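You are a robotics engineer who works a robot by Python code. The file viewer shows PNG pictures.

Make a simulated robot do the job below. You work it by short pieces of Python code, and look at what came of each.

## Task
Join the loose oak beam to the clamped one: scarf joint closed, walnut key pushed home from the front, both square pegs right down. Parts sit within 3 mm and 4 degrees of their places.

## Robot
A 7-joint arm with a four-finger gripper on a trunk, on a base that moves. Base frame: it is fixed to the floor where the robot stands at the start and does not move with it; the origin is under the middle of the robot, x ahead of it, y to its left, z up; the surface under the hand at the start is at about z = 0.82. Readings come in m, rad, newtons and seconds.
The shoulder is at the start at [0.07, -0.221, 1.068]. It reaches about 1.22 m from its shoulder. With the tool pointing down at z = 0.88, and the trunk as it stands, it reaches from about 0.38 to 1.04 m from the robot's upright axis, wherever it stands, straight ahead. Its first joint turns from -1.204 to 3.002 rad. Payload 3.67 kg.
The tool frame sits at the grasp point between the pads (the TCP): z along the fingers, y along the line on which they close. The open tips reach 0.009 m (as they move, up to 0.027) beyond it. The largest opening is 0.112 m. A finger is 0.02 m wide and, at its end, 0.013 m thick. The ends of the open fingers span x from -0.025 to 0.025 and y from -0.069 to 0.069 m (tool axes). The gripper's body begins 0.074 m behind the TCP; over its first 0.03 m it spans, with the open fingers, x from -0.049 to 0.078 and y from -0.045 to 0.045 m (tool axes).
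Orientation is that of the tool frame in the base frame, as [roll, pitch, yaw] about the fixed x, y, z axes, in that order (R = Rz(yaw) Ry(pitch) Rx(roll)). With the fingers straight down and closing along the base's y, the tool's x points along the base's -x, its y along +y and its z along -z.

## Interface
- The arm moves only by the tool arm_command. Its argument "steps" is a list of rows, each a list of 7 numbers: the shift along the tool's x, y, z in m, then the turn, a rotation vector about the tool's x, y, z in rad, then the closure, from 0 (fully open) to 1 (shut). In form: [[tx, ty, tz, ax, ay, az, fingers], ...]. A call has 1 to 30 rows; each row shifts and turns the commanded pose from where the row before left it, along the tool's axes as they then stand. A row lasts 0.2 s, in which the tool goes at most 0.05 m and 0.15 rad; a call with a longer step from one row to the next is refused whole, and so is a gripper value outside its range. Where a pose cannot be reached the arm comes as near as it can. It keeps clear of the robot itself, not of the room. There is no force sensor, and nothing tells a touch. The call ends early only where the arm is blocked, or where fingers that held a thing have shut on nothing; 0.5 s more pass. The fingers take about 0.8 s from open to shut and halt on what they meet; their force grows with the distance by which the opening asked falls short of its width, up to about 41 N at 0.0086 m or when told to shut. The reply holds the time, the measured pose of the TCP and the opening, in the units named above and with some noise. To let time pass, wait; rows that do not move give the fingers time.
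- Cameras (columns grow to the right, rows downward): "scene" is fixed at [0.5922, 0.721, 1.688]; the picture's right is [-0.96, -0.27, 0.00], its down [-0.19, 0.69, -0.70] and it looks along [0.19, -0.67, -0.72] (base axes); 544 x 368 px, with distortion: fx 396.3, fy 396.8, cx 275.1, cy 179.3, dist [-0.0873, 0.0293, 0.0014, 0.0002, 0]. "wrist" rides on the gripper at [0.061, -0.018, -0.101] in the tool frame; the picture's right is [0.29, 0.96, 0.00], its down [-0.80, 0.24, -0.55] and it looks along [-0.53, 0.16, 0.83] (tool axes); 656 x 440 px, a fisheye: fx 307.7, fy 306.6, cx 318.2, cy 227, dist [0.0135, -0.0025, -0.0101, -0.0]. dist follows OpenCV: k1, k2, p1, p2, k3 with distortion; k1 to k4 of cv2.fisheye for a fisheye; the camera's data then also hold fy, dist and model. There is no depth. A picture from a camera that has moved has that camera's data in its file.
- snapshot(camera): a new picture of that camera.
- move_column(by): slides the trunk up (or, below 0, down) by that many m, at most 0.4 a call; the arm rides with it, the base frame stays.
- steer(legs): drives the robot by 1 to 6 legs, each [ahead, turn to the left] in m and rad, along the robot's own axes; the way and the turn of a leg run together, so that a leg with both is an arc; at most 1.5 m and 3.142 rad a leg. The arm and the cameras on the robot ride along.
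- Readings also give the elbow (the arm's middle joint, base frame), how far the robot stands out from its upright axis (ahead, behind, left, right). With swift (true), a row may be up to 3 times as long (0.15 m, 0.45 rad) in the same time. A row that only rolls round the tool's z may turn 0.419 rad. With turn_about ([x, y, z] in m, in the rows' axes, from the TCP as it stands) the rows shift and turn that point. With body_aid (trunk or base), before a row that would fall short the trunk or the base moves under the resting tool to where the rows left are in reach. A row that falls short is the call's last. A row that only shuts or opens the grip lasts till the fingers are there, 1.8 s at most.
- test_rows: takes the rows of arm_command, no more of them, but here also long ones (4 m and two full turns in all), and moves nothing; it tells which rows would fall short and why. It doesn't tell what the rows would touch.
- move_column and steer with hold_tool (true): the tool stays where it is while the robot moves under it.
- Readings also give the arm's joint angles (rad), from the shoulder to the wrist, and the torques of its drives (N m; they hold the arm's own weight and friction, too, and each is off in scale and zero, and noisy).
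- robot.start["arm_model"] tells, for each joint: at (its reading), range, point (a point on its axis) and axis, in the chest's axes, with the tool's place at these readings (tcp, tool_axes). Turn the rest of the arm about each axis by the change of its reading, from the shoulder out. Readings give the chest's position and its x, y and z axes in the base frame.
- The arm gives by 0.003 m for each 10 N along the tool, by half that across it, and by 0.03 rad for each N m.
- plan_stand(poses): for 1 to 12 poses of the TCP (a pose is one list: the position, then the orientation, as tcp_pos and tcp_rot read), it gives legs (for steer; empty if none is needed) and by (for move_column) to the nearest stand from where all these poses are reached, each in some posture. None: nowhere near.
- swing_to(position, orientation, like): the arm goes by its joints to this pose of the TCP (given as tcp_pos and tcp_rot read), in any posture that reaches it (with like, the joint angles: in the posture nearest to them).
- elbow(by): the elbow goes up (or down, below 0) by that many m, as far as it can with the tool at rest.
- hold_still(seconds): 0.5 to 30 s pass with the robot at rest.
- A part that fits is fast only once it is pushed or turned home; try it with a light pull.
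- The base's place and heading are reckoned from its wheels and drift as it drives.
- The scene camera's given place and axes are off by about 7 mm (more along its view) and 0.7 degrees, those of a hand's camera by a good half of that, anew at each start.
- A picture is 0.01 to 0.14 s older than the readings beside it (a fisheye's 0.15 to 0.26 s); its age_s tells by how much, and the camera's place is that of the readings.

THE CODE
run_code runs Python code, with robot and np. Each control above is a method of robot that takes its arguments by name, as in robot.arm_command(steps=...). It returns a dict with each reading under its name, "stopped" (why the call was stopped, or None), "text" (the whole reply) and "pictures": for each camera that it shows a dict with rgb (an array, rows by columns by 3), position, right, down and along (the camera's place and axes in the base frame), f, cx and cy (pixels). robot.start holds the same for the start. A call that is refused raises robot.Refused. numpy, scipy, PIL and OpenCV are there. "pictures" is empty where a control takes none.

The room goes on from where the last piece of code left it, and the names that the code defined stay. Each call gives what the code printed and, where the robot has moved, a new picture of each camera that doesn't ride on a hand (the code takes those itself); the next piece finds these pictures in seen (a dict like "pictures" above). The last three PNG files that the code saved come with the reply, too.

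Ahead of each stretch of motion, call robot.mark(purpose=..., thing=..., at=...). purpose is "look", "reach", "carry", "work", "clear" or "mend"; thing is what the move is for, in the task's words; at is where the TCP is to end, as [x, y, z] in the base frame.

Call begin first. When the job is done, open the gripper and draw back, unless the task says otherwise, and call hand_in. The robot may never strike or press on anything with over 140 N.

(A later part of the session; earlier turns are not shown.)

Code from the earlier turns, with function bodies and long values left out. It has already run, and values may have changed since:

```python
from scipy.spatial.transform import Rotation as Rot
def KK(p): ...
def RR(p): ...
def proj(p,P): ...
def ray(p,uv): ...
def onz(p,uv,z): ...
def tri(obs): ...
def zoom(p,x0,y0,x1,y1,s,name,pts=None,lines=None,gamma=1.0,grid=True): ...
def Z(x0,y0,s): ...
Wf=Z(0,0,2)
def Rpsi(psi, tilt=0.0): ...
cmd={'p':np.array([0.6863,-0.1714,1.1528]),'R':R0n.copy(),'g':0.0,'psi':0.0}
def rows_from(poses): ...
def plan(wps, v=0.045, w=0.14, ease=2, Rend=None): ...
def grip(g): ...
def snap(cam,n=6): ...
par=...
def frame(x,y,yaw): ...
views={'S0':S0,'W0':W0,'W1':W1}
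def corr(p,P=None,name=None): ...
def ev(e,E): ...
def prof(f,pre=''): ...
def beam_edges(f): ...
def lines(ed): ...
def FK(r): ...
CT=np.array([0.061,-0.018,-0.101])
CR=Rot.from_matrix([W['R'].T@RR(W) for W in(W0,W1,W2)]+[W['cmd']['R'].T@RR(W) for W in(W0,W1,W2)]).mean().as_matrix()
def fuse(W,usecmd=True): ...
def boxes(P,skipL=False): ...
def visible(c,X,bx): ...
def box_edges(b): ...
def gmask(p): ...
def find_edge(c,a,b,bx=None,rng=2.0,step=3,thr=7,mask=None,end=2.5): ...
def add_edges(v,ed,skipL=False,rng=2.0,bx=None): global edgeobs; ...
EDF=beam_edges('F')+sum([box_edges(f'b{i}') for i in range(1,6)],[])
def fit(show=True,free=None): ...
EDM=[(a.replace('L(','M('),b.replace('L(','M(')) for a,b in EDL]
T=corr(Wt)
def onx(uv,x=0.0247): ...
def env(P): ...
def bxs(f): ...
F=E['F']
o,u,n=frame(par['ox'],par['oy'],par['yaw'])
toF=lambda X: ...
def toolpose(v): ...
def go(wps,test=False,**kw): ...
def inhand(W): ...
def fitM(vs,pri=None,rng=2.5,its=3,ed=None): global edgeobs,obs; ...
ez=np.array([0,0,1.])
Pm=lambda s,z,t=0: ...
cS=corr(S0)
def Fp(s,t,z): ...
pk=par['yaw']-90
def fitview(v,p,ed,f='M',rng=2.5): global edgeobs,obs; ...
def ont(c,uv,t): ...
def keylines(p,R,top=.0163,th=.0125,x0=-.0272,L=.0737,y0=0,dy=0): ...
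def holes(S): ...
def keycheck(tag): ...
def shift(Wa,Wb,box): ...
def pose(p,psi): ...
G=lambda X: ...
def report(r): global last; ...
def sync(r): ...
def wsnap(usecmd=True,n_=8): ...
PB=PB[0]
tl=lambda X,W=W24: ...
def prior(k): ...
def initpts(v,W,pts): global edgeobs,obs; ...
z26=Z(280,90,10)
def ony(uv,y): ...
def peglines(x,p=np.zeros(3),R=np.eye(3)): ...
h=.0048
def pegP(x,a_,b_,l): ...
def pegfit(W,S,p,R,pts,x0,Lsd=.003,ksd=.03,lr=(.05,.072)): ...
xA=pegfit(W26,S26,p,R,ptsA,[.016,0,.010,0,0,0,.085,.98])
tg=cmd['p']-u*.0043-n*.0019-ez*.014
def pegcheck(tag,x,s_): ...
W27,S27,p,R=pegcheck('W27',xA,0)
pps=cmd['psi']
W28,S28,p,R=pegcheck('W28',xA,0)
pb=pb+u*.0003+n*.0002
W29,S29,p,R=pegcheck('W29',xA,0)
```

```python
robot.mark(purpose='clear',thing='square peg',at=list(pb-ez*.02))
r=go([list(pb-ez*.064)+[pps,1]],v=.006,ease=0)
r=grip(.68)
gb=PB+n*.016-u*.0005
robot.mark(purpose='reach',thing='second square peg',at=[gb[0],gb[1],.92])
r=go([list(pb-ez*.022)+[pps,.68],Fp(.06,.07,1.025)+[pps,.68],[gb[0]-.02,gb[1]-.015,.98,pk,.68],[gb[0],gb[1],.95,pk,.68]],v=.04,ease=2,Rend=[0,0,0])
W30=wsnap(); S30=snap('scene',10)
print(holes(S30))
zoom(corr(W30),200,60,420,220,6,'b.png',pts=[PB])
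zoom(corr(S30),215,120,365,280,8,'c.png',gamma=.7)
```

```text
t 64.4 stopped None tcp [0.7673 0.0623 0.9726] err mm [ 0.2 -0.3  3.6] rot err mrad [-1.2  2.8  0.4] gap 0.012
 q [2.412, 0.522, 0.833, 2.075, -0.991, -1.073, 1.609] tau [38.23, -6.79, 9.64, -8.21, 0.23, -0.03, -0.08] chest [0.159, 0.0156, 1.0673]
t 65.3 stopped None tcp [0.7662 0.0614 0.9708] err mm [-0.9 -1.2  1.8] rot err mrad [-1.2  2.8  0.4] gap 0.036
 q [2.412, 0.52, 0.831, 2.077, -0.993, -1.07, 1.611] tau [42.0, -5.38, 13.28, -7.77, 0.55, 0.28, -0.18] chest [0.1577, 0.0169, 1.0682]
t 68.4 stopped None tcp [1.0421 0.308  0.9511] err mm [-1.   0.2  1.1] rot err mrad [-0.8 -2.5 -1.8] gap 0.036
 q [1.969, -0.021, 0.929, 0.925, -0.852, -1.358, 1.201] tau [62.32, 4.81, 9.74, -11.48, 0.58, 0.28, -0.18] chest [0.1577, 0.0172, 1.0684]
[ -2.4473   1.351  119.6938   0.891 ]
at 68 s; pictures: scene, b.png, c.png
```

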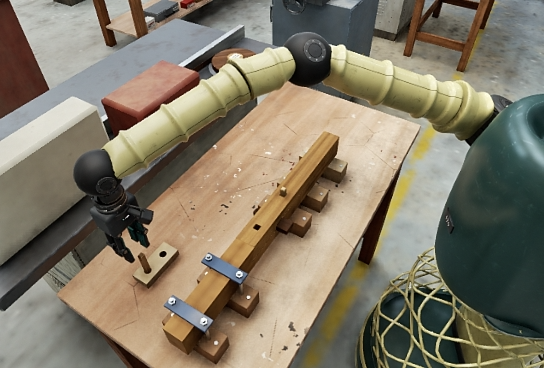

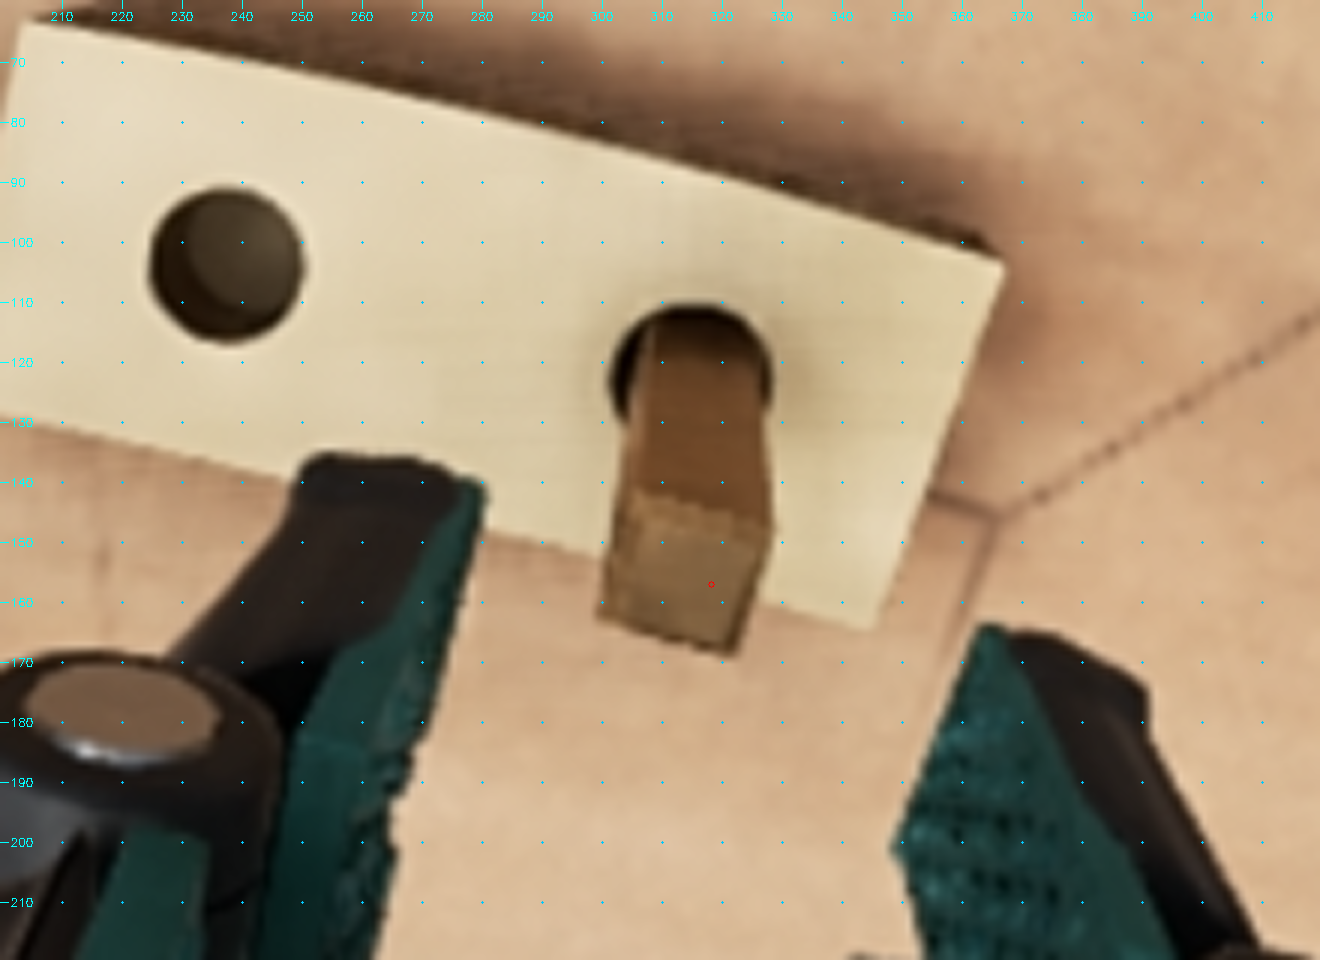

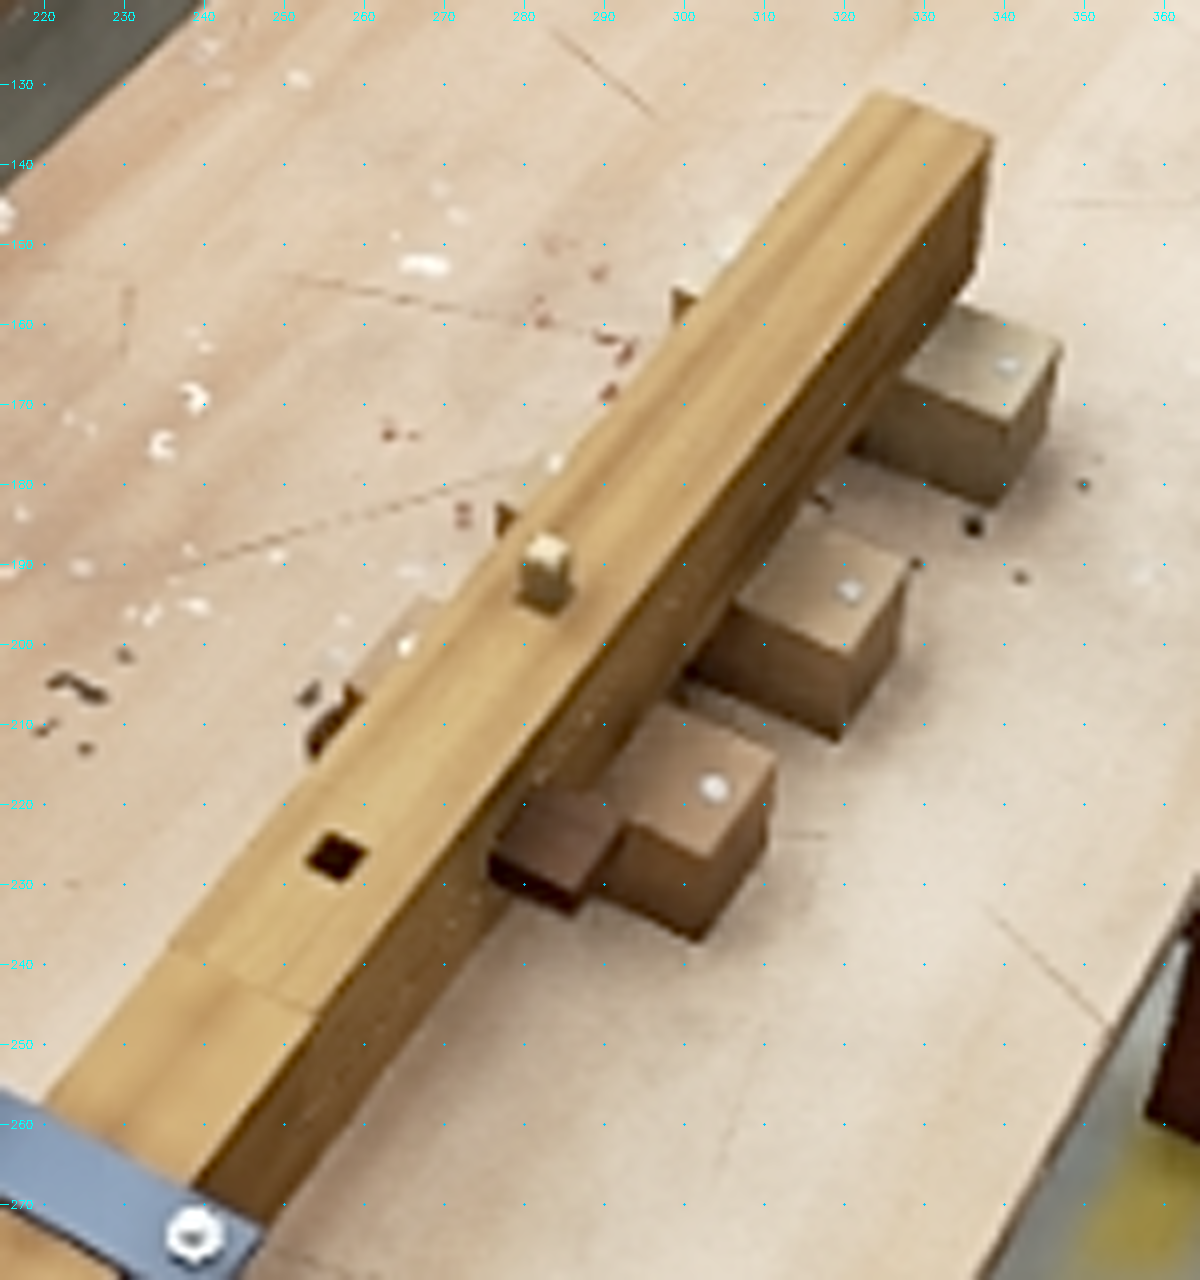

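```python
z30=Z(200,60,6)
tb=onz(T,[z30(*x) for x in[(638,517),(753,548),(726,653),(613,620)]],.041); print(tb*1e3, onz(T,[z30(690,380)],.109)*1e3)
m=tb.mean(0)
c0=cmd['p']+n*(.015-m[0])+u*m[1]; c0[2]=.9195
r=go([list(c0+ez*.012)+[pk,.70],list(c0)+[pk,.72]],v=.015,ease=1)
r=robot.arm_command(steps=[[0,0,0,0,0,0,1.]]*3); cmd['g']=1.; report(r)
W31=wsnap()
zoom(corr(W31),200,70,420,270,5,'b.png',gamma=.6)
```

```text
[[20.2999 -6.7076 41.    ]
 [20.3532  2.7188 41.    ]
 [11.028   3.2911 41.    ]
 [11.2528 -6.2773 41.    ]] [[ 15.6725  -1.7698 109.    ]]
t 69.4 stopped None tcp [1.0416 0.3065 0.9218] err mm [-0.4  0.2  2.3] rot err mrad [-1.3 -4.5 -1.8] gap 0.0315
 q [1.943, -0.012, 0.927, 0.951, -0.878, -1.321, 1.216] tau [62.19, 2.88, 11.52, -11.63, 0.69, 0.39, 0.01] chest [0.1577, 0.0172, 1.0679]
t 70.3 stopped None tcp [1.0409 0.3064 0.9207] err mm [-1.1  0.1  1.2] rot err mrad [-1.3 -4.5 -1.8] gap 0.012
 q [1.943, -0.012, 0.927, 0.951, -0.876, -1.323, 1.216] tau [62.69, 5.06, 11.15, -11.47, 0.49, 0.19, -0.09] chest [0.1577, 0.0172, 1.0679]
at 70 s; pictures: scene, b.png
```

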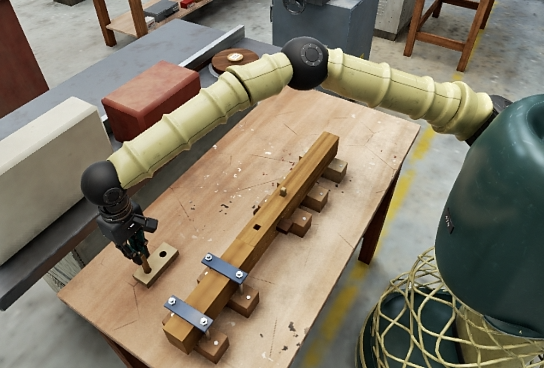

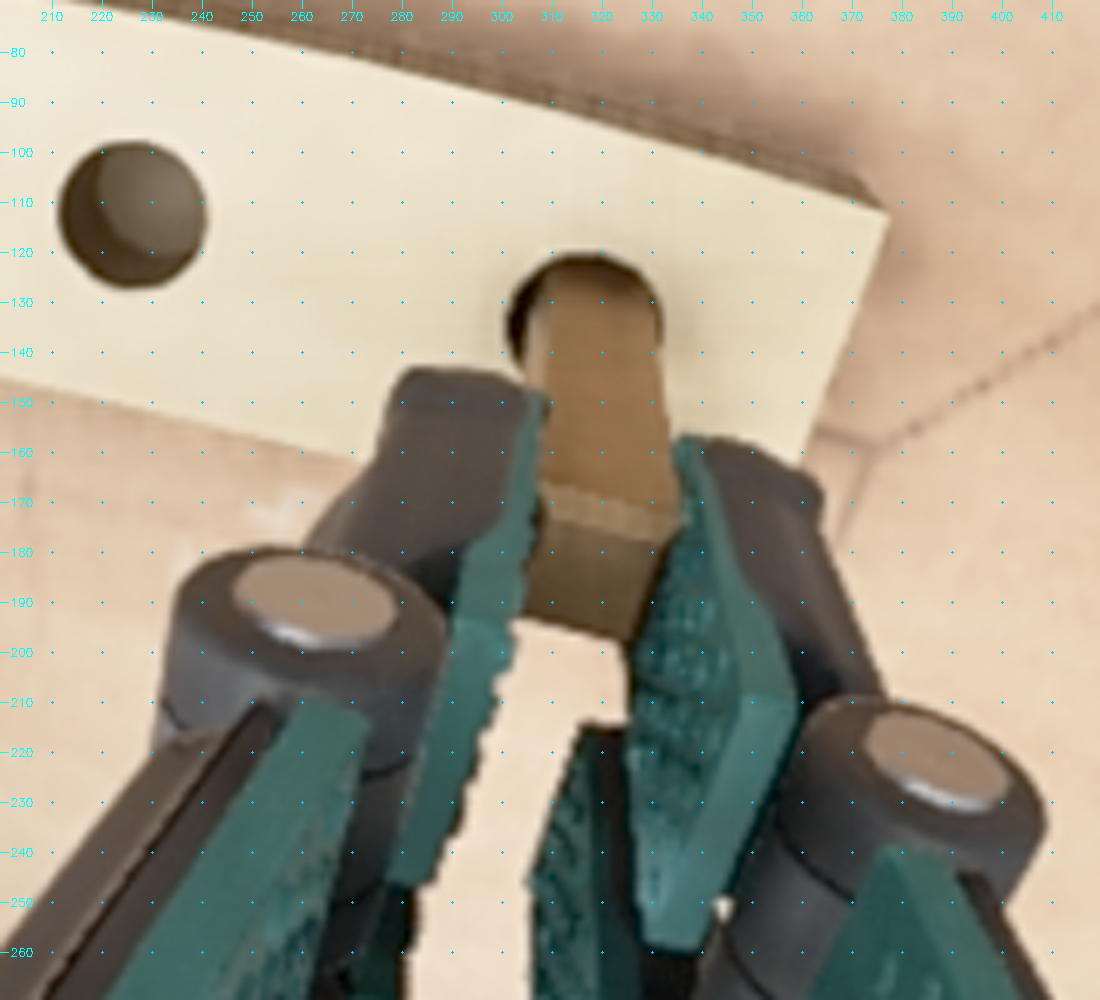

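```python
c0=cmd['p'].copy()
robot.mark(purpose='carry',thing='second square peg',at=Fp(.12,.015,.97))
wps=[[c0[0],c0[1],.96,pk,1],Fp(.275,.19,1.02)+[pk,1],Fp(.155,.06,1.055)+[pk-.5,1],Fp(0.1175,.0155,1.037)+[pk-.6,1]]
r=go(wps,v=.035,ease=3,Rend=[-.008,0,0])
W32,S32,p,R=pegcheck('W32',xA,.12)
zoom(corr(W32),280,90,360,210,10,'b.png',gamma=.7)
```

```text
t 73.3 stopped None tcp [0.8008 0.1775 1.0372] err mm [ 0.9 -1.   0.2] rot err mrad [ 0.9 -0.9 -0.3] gap 0.012
 q [2.37, 0.328, 0.958, 1.815, -0.857, -1.187, 1.58] tau [44.44, 0.84, 13.95, -10.74, 0.72, -0.08, -0.07] chest [0.1588, 0.0157, 1.0661]
rms 0.5393558132839994 W32n0=2.85(0.14), W32n1=3.59(0.17), W32n2=3.56(0.12), W32n3=-0.81(0.74), W32n4=2.12(0.40), W32n5=1.93(0.28)
628
rms 0.5329904880112706 W32n0=2.83(0.15), W32n1=3.58(0.17), W32n2=3.55(0.12), W32n3=-0.85(0.74), W32n4=2.19(0.41), W32n5=1.95(0.28)
624
tool [[121.4272  20.1319 168.1089]] [ 10.6886  -2.934  -11.1704] [[117.5     15.5    169.0937]]
peg top/bottom [[121.9644   3.4057 160.7218]
 [121.2891   3.341   76.5736]]
at 73 s; pictures: scene, a.png, c.png, b.png
```

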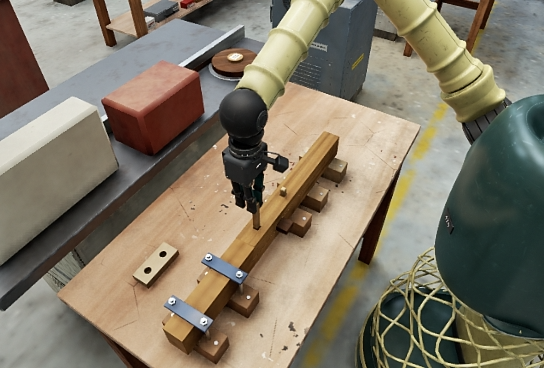

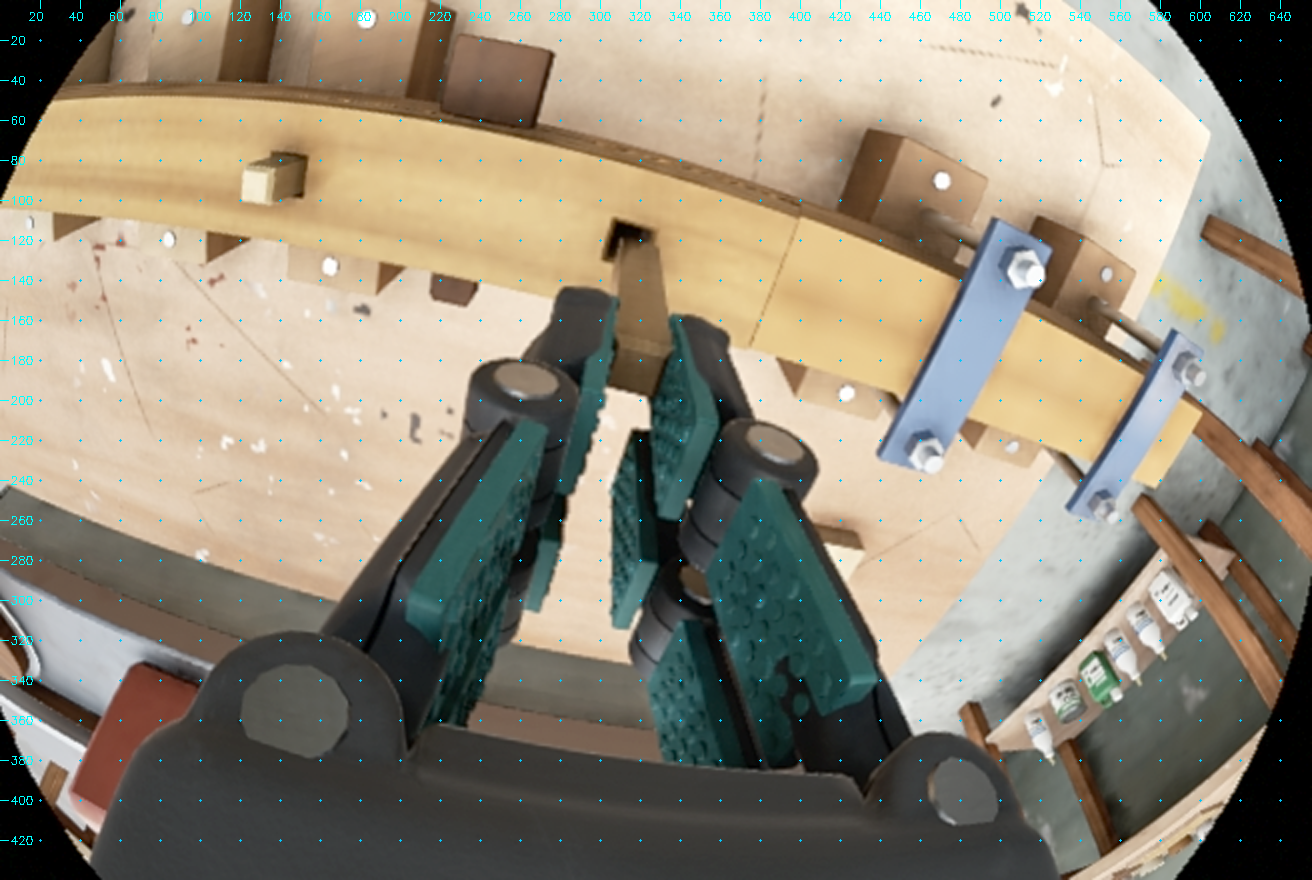

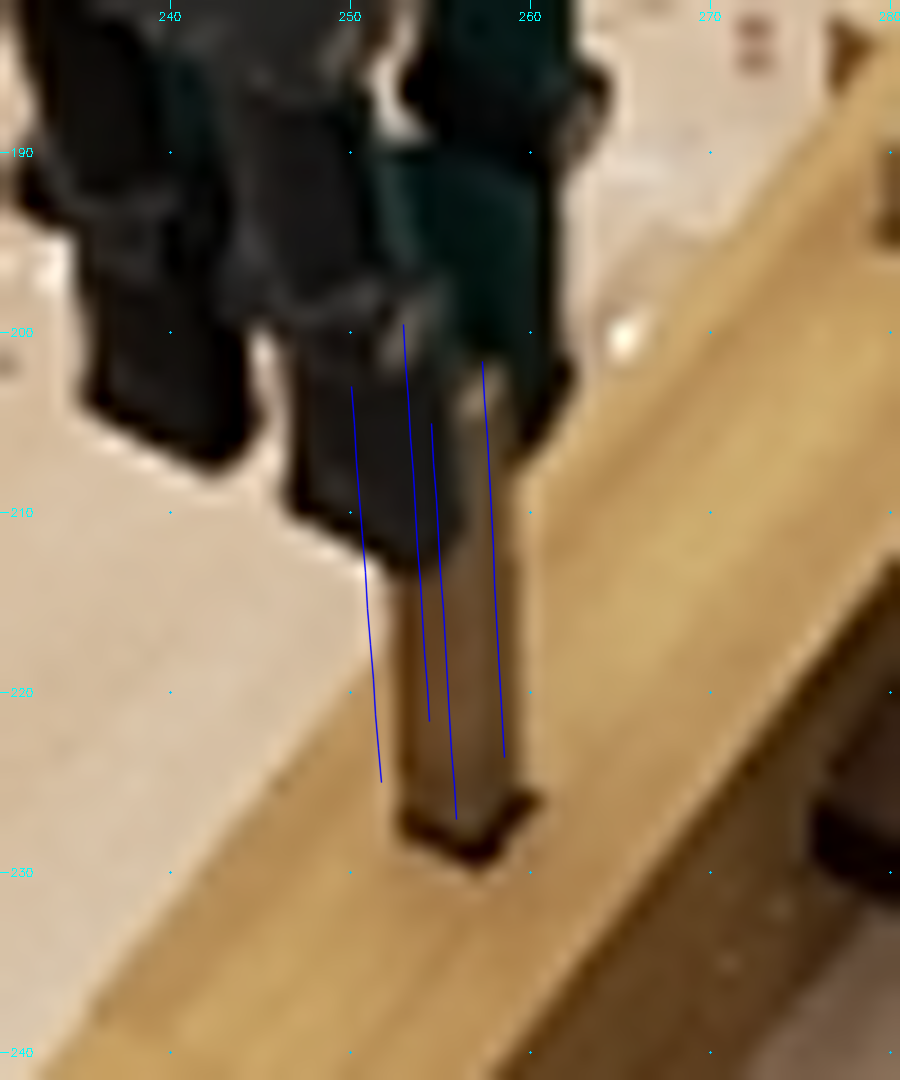

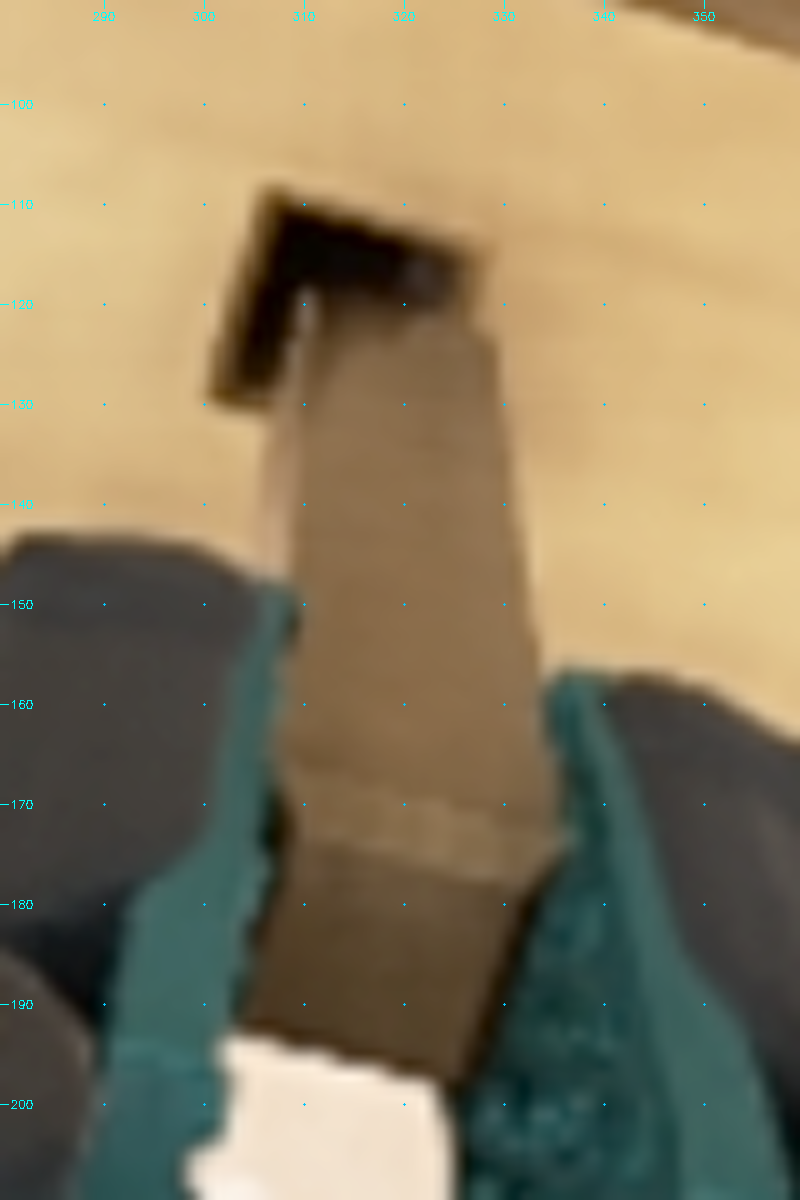

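```python
initpts('W32',W32,[('F(b3,bs,.001)',Wf(330.5,266)),('F(b2,bs,.001)',Wf(169,238.5)),('F(b4,-bs,.001)',Wf(942,180.5)),('F(b4,bs,.001)',Wf(846.5,393.5)),('F(b5,-bs,.001)',Wf(1106,273.5)),('F(b5,bs,.001)',Wf(1011.5,446.5)),('F(b3,-bs,.001)',Wf(367,18)),('F(b2,-bs,.001)',Wf(188,16.5))])
p,R=toolpose('W32');print('tool',toF(p)*1e3,Rot.from_matrix(R@Rpsi(pk).T).as_rotvec()*1e3)
c32=fitview('W32',W32,EDF+EDM,rng=2)
p,R=toolpose('W32');print('tool',toF(p)*1e3,Rot.from_matrix(R@Rpsi(pk).T).as_rotvec()*1e3)
print('hole',toF(onz(c32,[z26(262,182),z26(494,247),z26(201,402)],F(0,0,.0703)[2]))*1e3)
ptsB=[((h,-h,0),z26(295,830)),((h,h,0),z26(525,888)),((-h,h,0),z26(464,1088)),((-h,-h,0),z26(243,1032)),((.006,-.006,.003),z26(281,758)),((.006,.006,.003),z26(566,828)),((.006,-.006,-.003),z26(314,288)),((.006,.006,-.003),z26(493,338))]
xB=pegfit(W32,S32,p,R,ptsB,[.017,0,.0075,0,-.01,0,.0842,.955],Lsd=.001,ksd=.01)
fl=lambda p,R:[(p+R@np.array(a_),p+R@np.array(b_)) for a_,b_ in[((x,y,.0),(x,y,.024)) for x,y in((.025,.019),(.005,.019),(-.025,.019),(.025,-.019))]]
zoom(c32,0,0,656,440,2,'a.png',gamma=.7,lines=lines(EDF+EDM))
zoom(corr(S32),230,180,280,240,18,'c.png',gamma=.7,lines=peglines(xB,p,R)+fl(p,R)+lines(EDM))
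p7,R7=toolpose('W27')
zoom(corr(S27),257,148,307,208,18,'b.png',gamma=.7,lines=peglines(xA,p7,R7)+fl(p7,R7)+lines(EDM))
```

```text
rms 0.5017894869928662 W32n0=2.50(0.91), W32n1=2.59(0.98), W32n2=3.61(0.53), W32n3=-3.03(3.75), W32n4=3.19(2.25), W32n5=1.47(1.38)
tool [[121.0702  19.6451 167.6518]] [ 11.2936  -5.1148 -10.2311]
rms 0.5390541035489322 W32n0=2.82(0.15), W32n1=3.58(0.17), W32n2=3.58(0.11), W32n3=-0.78(0.73), W32n4=2.23(0.40), W32n5=1.93(0.27)
624
tool [[121.4221  20.1405 168.0829]] [ 10.7101  -2.8639 -11.1302]
hole [[112.1289  -6.581   70.3   ]
 [127.4861  -6.412   70.3   ]
 [112.1556   8.744   70.3   ]]
[0.2 0.1 0. ]
[-1.2 -0.8 -0.6 -0.6 -0.6 -0.7]
peg [ 19.0393  -0.4919   3.4414  -3.1294  -4.3949 -17.206   82.5914 936.1139] rms 1.150641897798798
[[121.1803   1.0969 164.6392]
 [121.7323   1.3521  82.05  ]]
at 73 s; pictures: a.png, c.png, b.png
```

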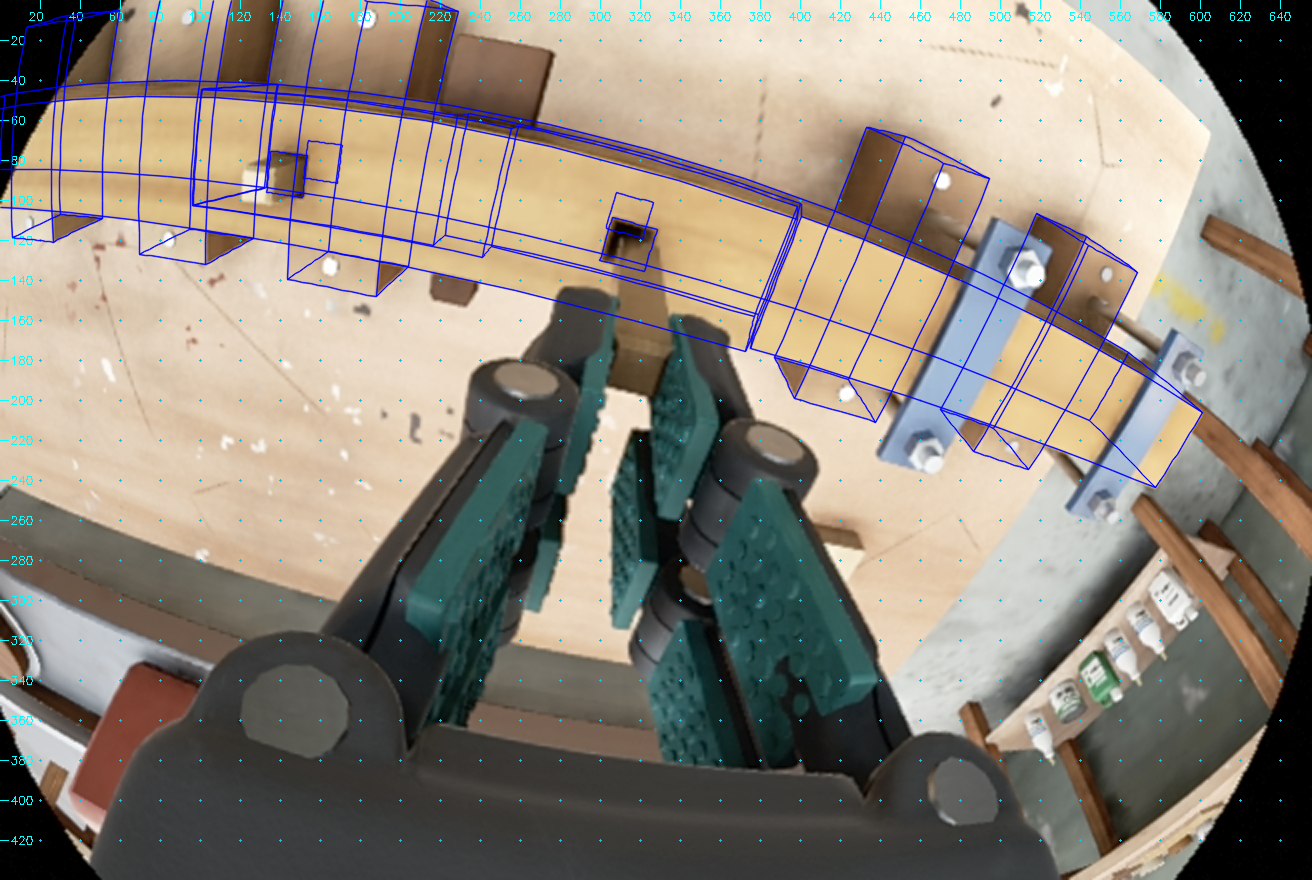

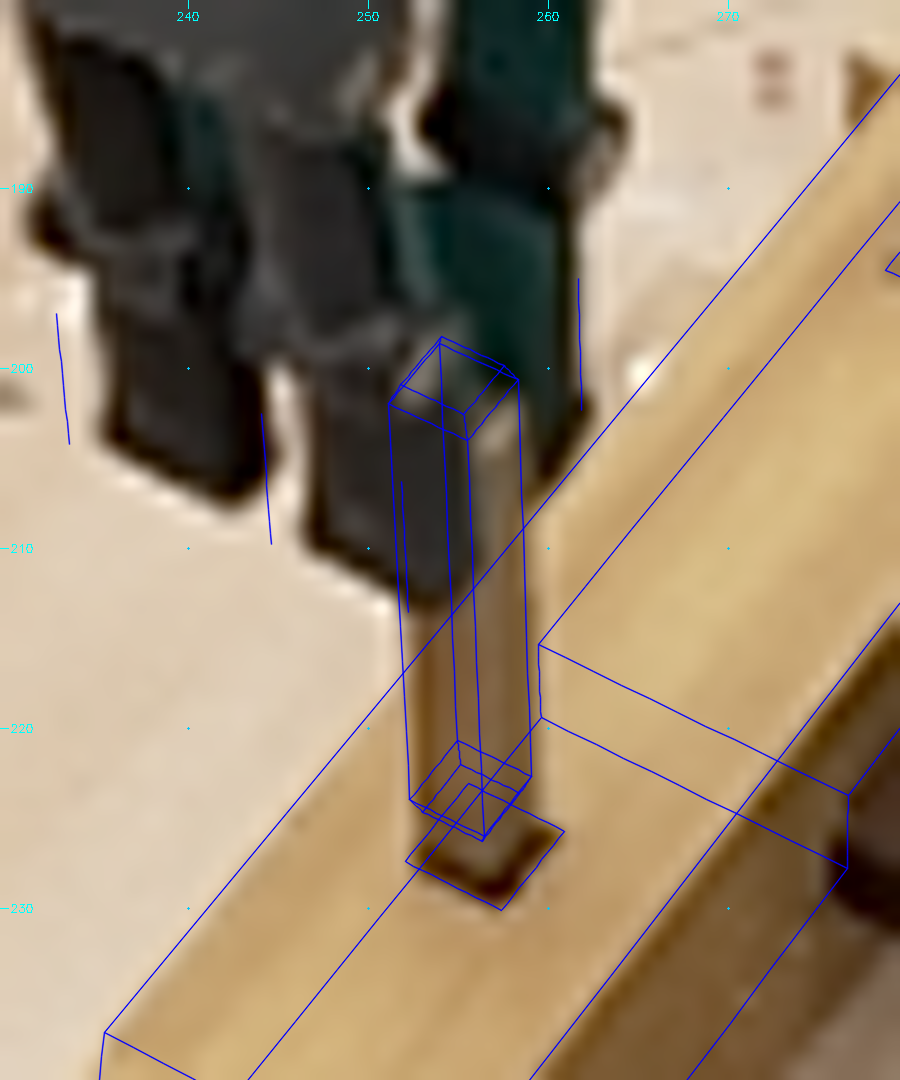

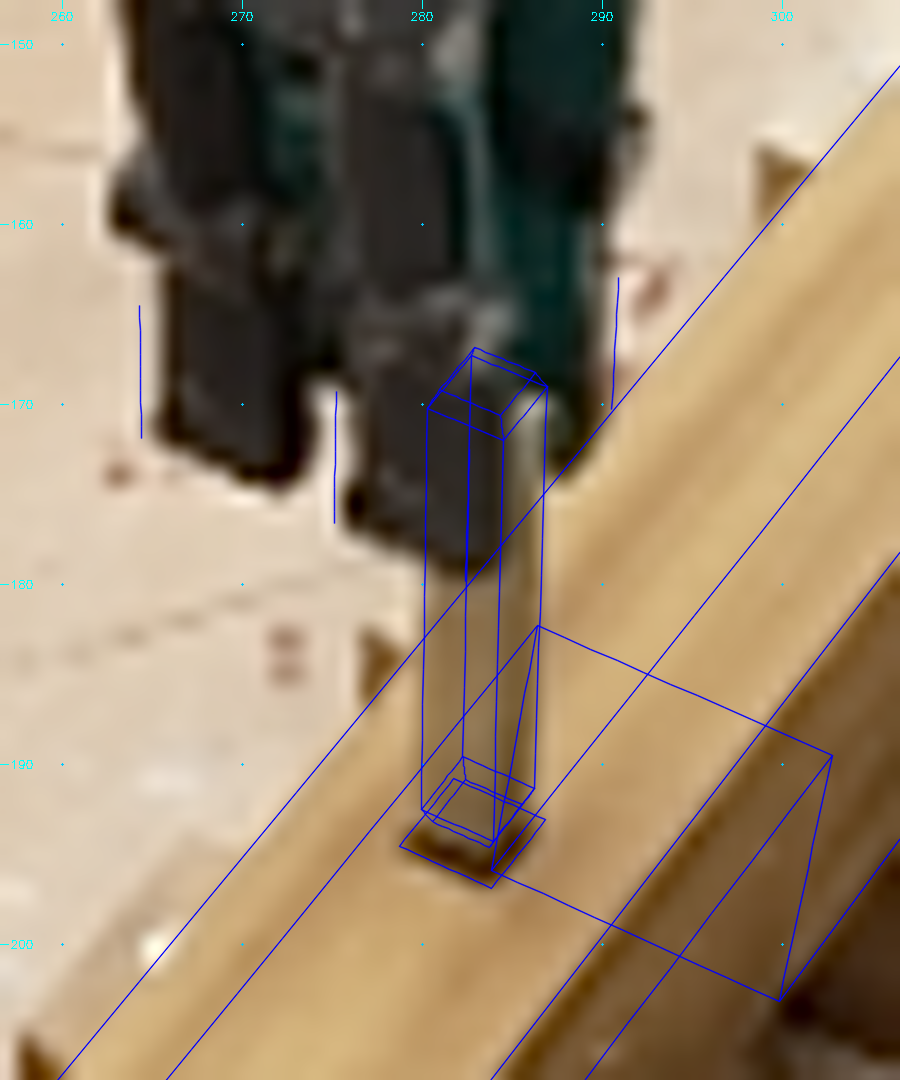

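```python
xB=xA.copy(); xB[4]=-.0085; xB[0]+=.0002; xB[3]=0
W33,S33,p,R=pegcheck('W33',xB,.12)
print(W32['age_s'],W33['age_s'],shift(W32,W33,(110,60,170,115)),shift(S32,S33,(232,185,266,212)))
zoom(corr(S33),230,180,280,240,18,'c.png',gamma=.7,lines=peglines(xB,p,R)+fl(p,R)+lines(EDM))
print(toF(G(FK(last)[0]))*1e3, toF(W32['raw'][0]-W32['raw'][1]@CR.T@CT)*1e3,toF(W33['raw'][0]-W33['raw'][1]@CR.T@CT)*1e3)
```

```text
rms 0.5280343233525363 W33n0=2.80(0.15), W33n1=3.62(0.17), W33n2=3.56(0.12), W33n3=-0.68(0.74), W33n4=2.28(0.41), W33n5=2.03(0.28)
632
rms 0.524027993751057 W33n0=2.78(0.15), W33n1=3.58(0.17), W33n2=3.54(0.12), W33n3=-0.83(0.74), W33n4=2.32(0.41), W33n5=2.04(0.28)
631
tool [[121.3948  20.136  168.1211]] [ 10.85    -2.9187 -11.1754] [[117.5     15.5    169.0937]]
peg top/bottom [[121.9354   3.2094 160.7351]
 [122.1656   3.2057  76.5845]]
0.229 0.229 [ 0.008  -0.0036] [ 0.0529 -0.0422]
[[116.9087  15.0749 168.5945]] [[116.9107  16.3725 168.5863]] [[116.9107  16.3725 168.5863]]
at 73 s; pictures: a.png, b.png, c.png
```

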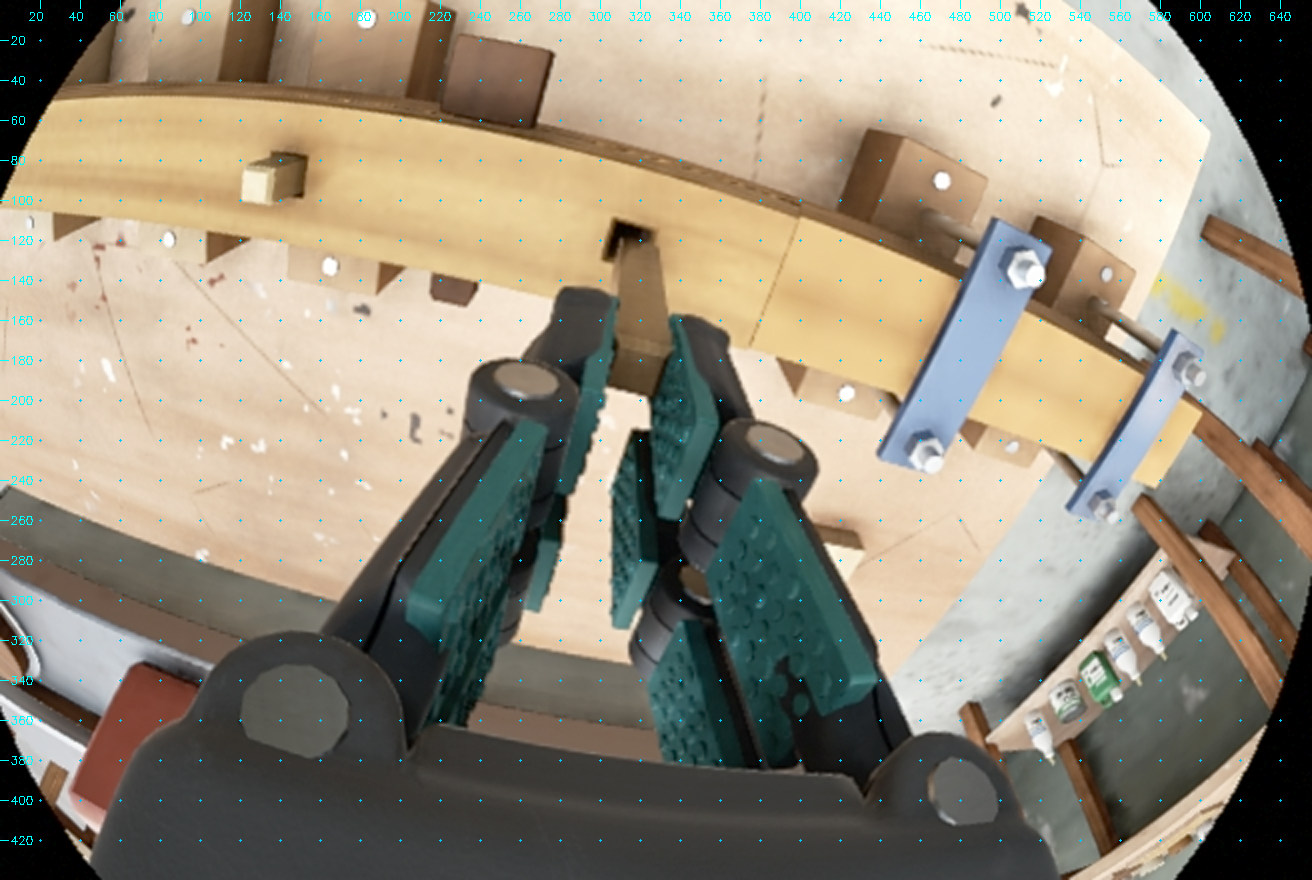

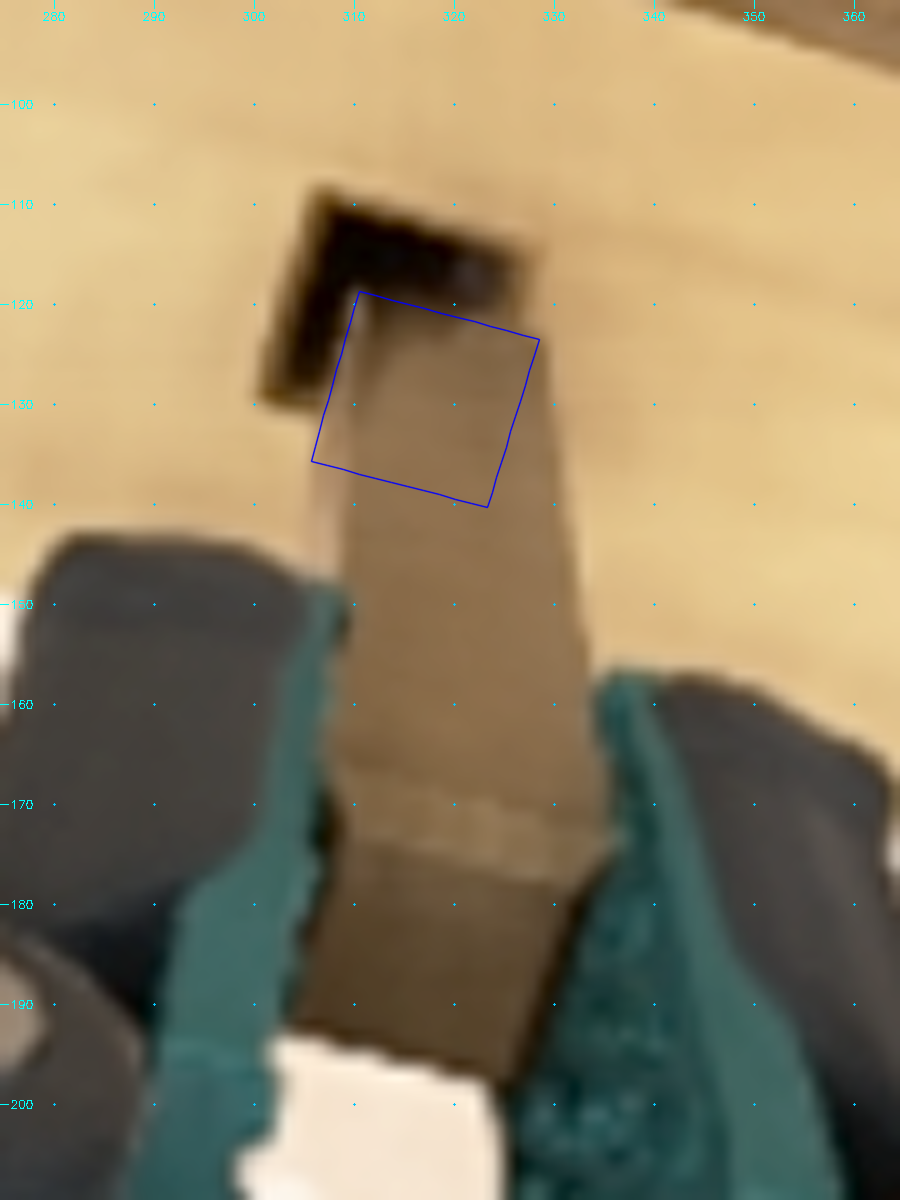

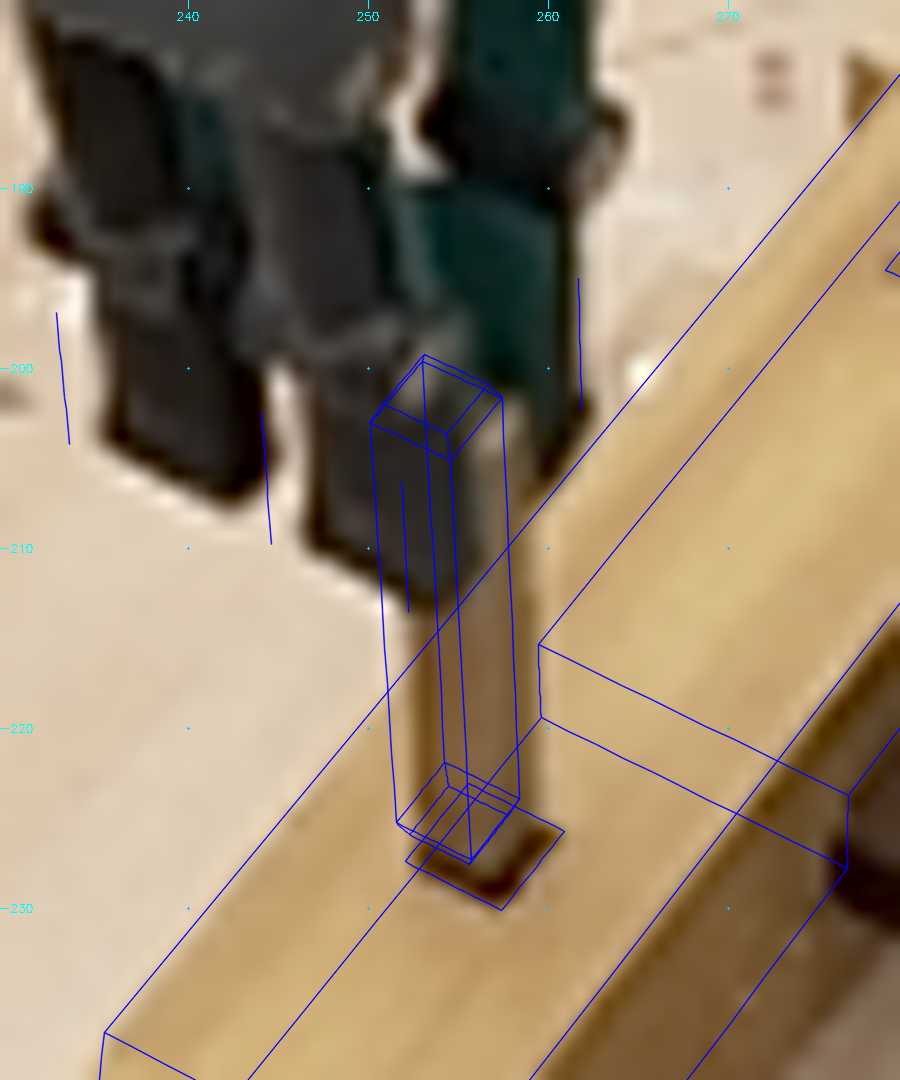

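```python
r=robot.hold_still(seconds=0.5); report(r)
W34,S34,p,R=pegcheck('W34',xB,.12)
print(shift(W32,W34,(110,60,170,115)),shift(S32,S34,(232,185,266,212)))
c34=corr(W34,par,'W34')
zoom(corr(S34),230,180,280,240,18,'c.png',gamma=.7,lines=peglines(xB,p,R)+fl(p,R)+lines(EDM))
zoom(c34,110,65,170,110,16,'a.png',gamma=.9)
```

```text
t 73.8 stopped None tcp [0.8011 0.1776 1.0374] err mm [ 1.2 -0.9  0.4] rot err mrad [ 0.9 -0.9 -0.3] gap 0.012
 q [2.37, 0.328, 0.96, 1.813, -0.857, -1.187, 1.58] tau [44.35, 0.59, 12.71, -10.95, 0.61, 0.05, -0.12] chest [0.1587, 0.0158, 1.0662]
rms 0.565739299815399 W34n0=2.10(0.14), W34n1=0.87(0.17), W34n2=3.53(0.11), W34n3=2.22(0.74), W34n4=1.62(0.39), W34n5=1.08(0.27)
649
rms 0.5643247793570454 W34n0=2.11(0.14), W34n1=0.87(0.17), W34n2=3.54(0.12), W34n3=2.24(0.74), W34n4=1.61(0.40), W34n5=1.06(0.27)
646
tool [[120.0536  18.0858 166.5222]] [  9.6472   0.3209 -10.7525] [[117.5     15.5    169.0937]]
peg top/bottom [[120.572    1.1383 159.1827]
 [120.6334   0.898   75.0321]]
[0.6503 3.903 ] [-0.0215 -0.1572]
at 74 s; pictures: scene, b.png, c.png, a.png
```

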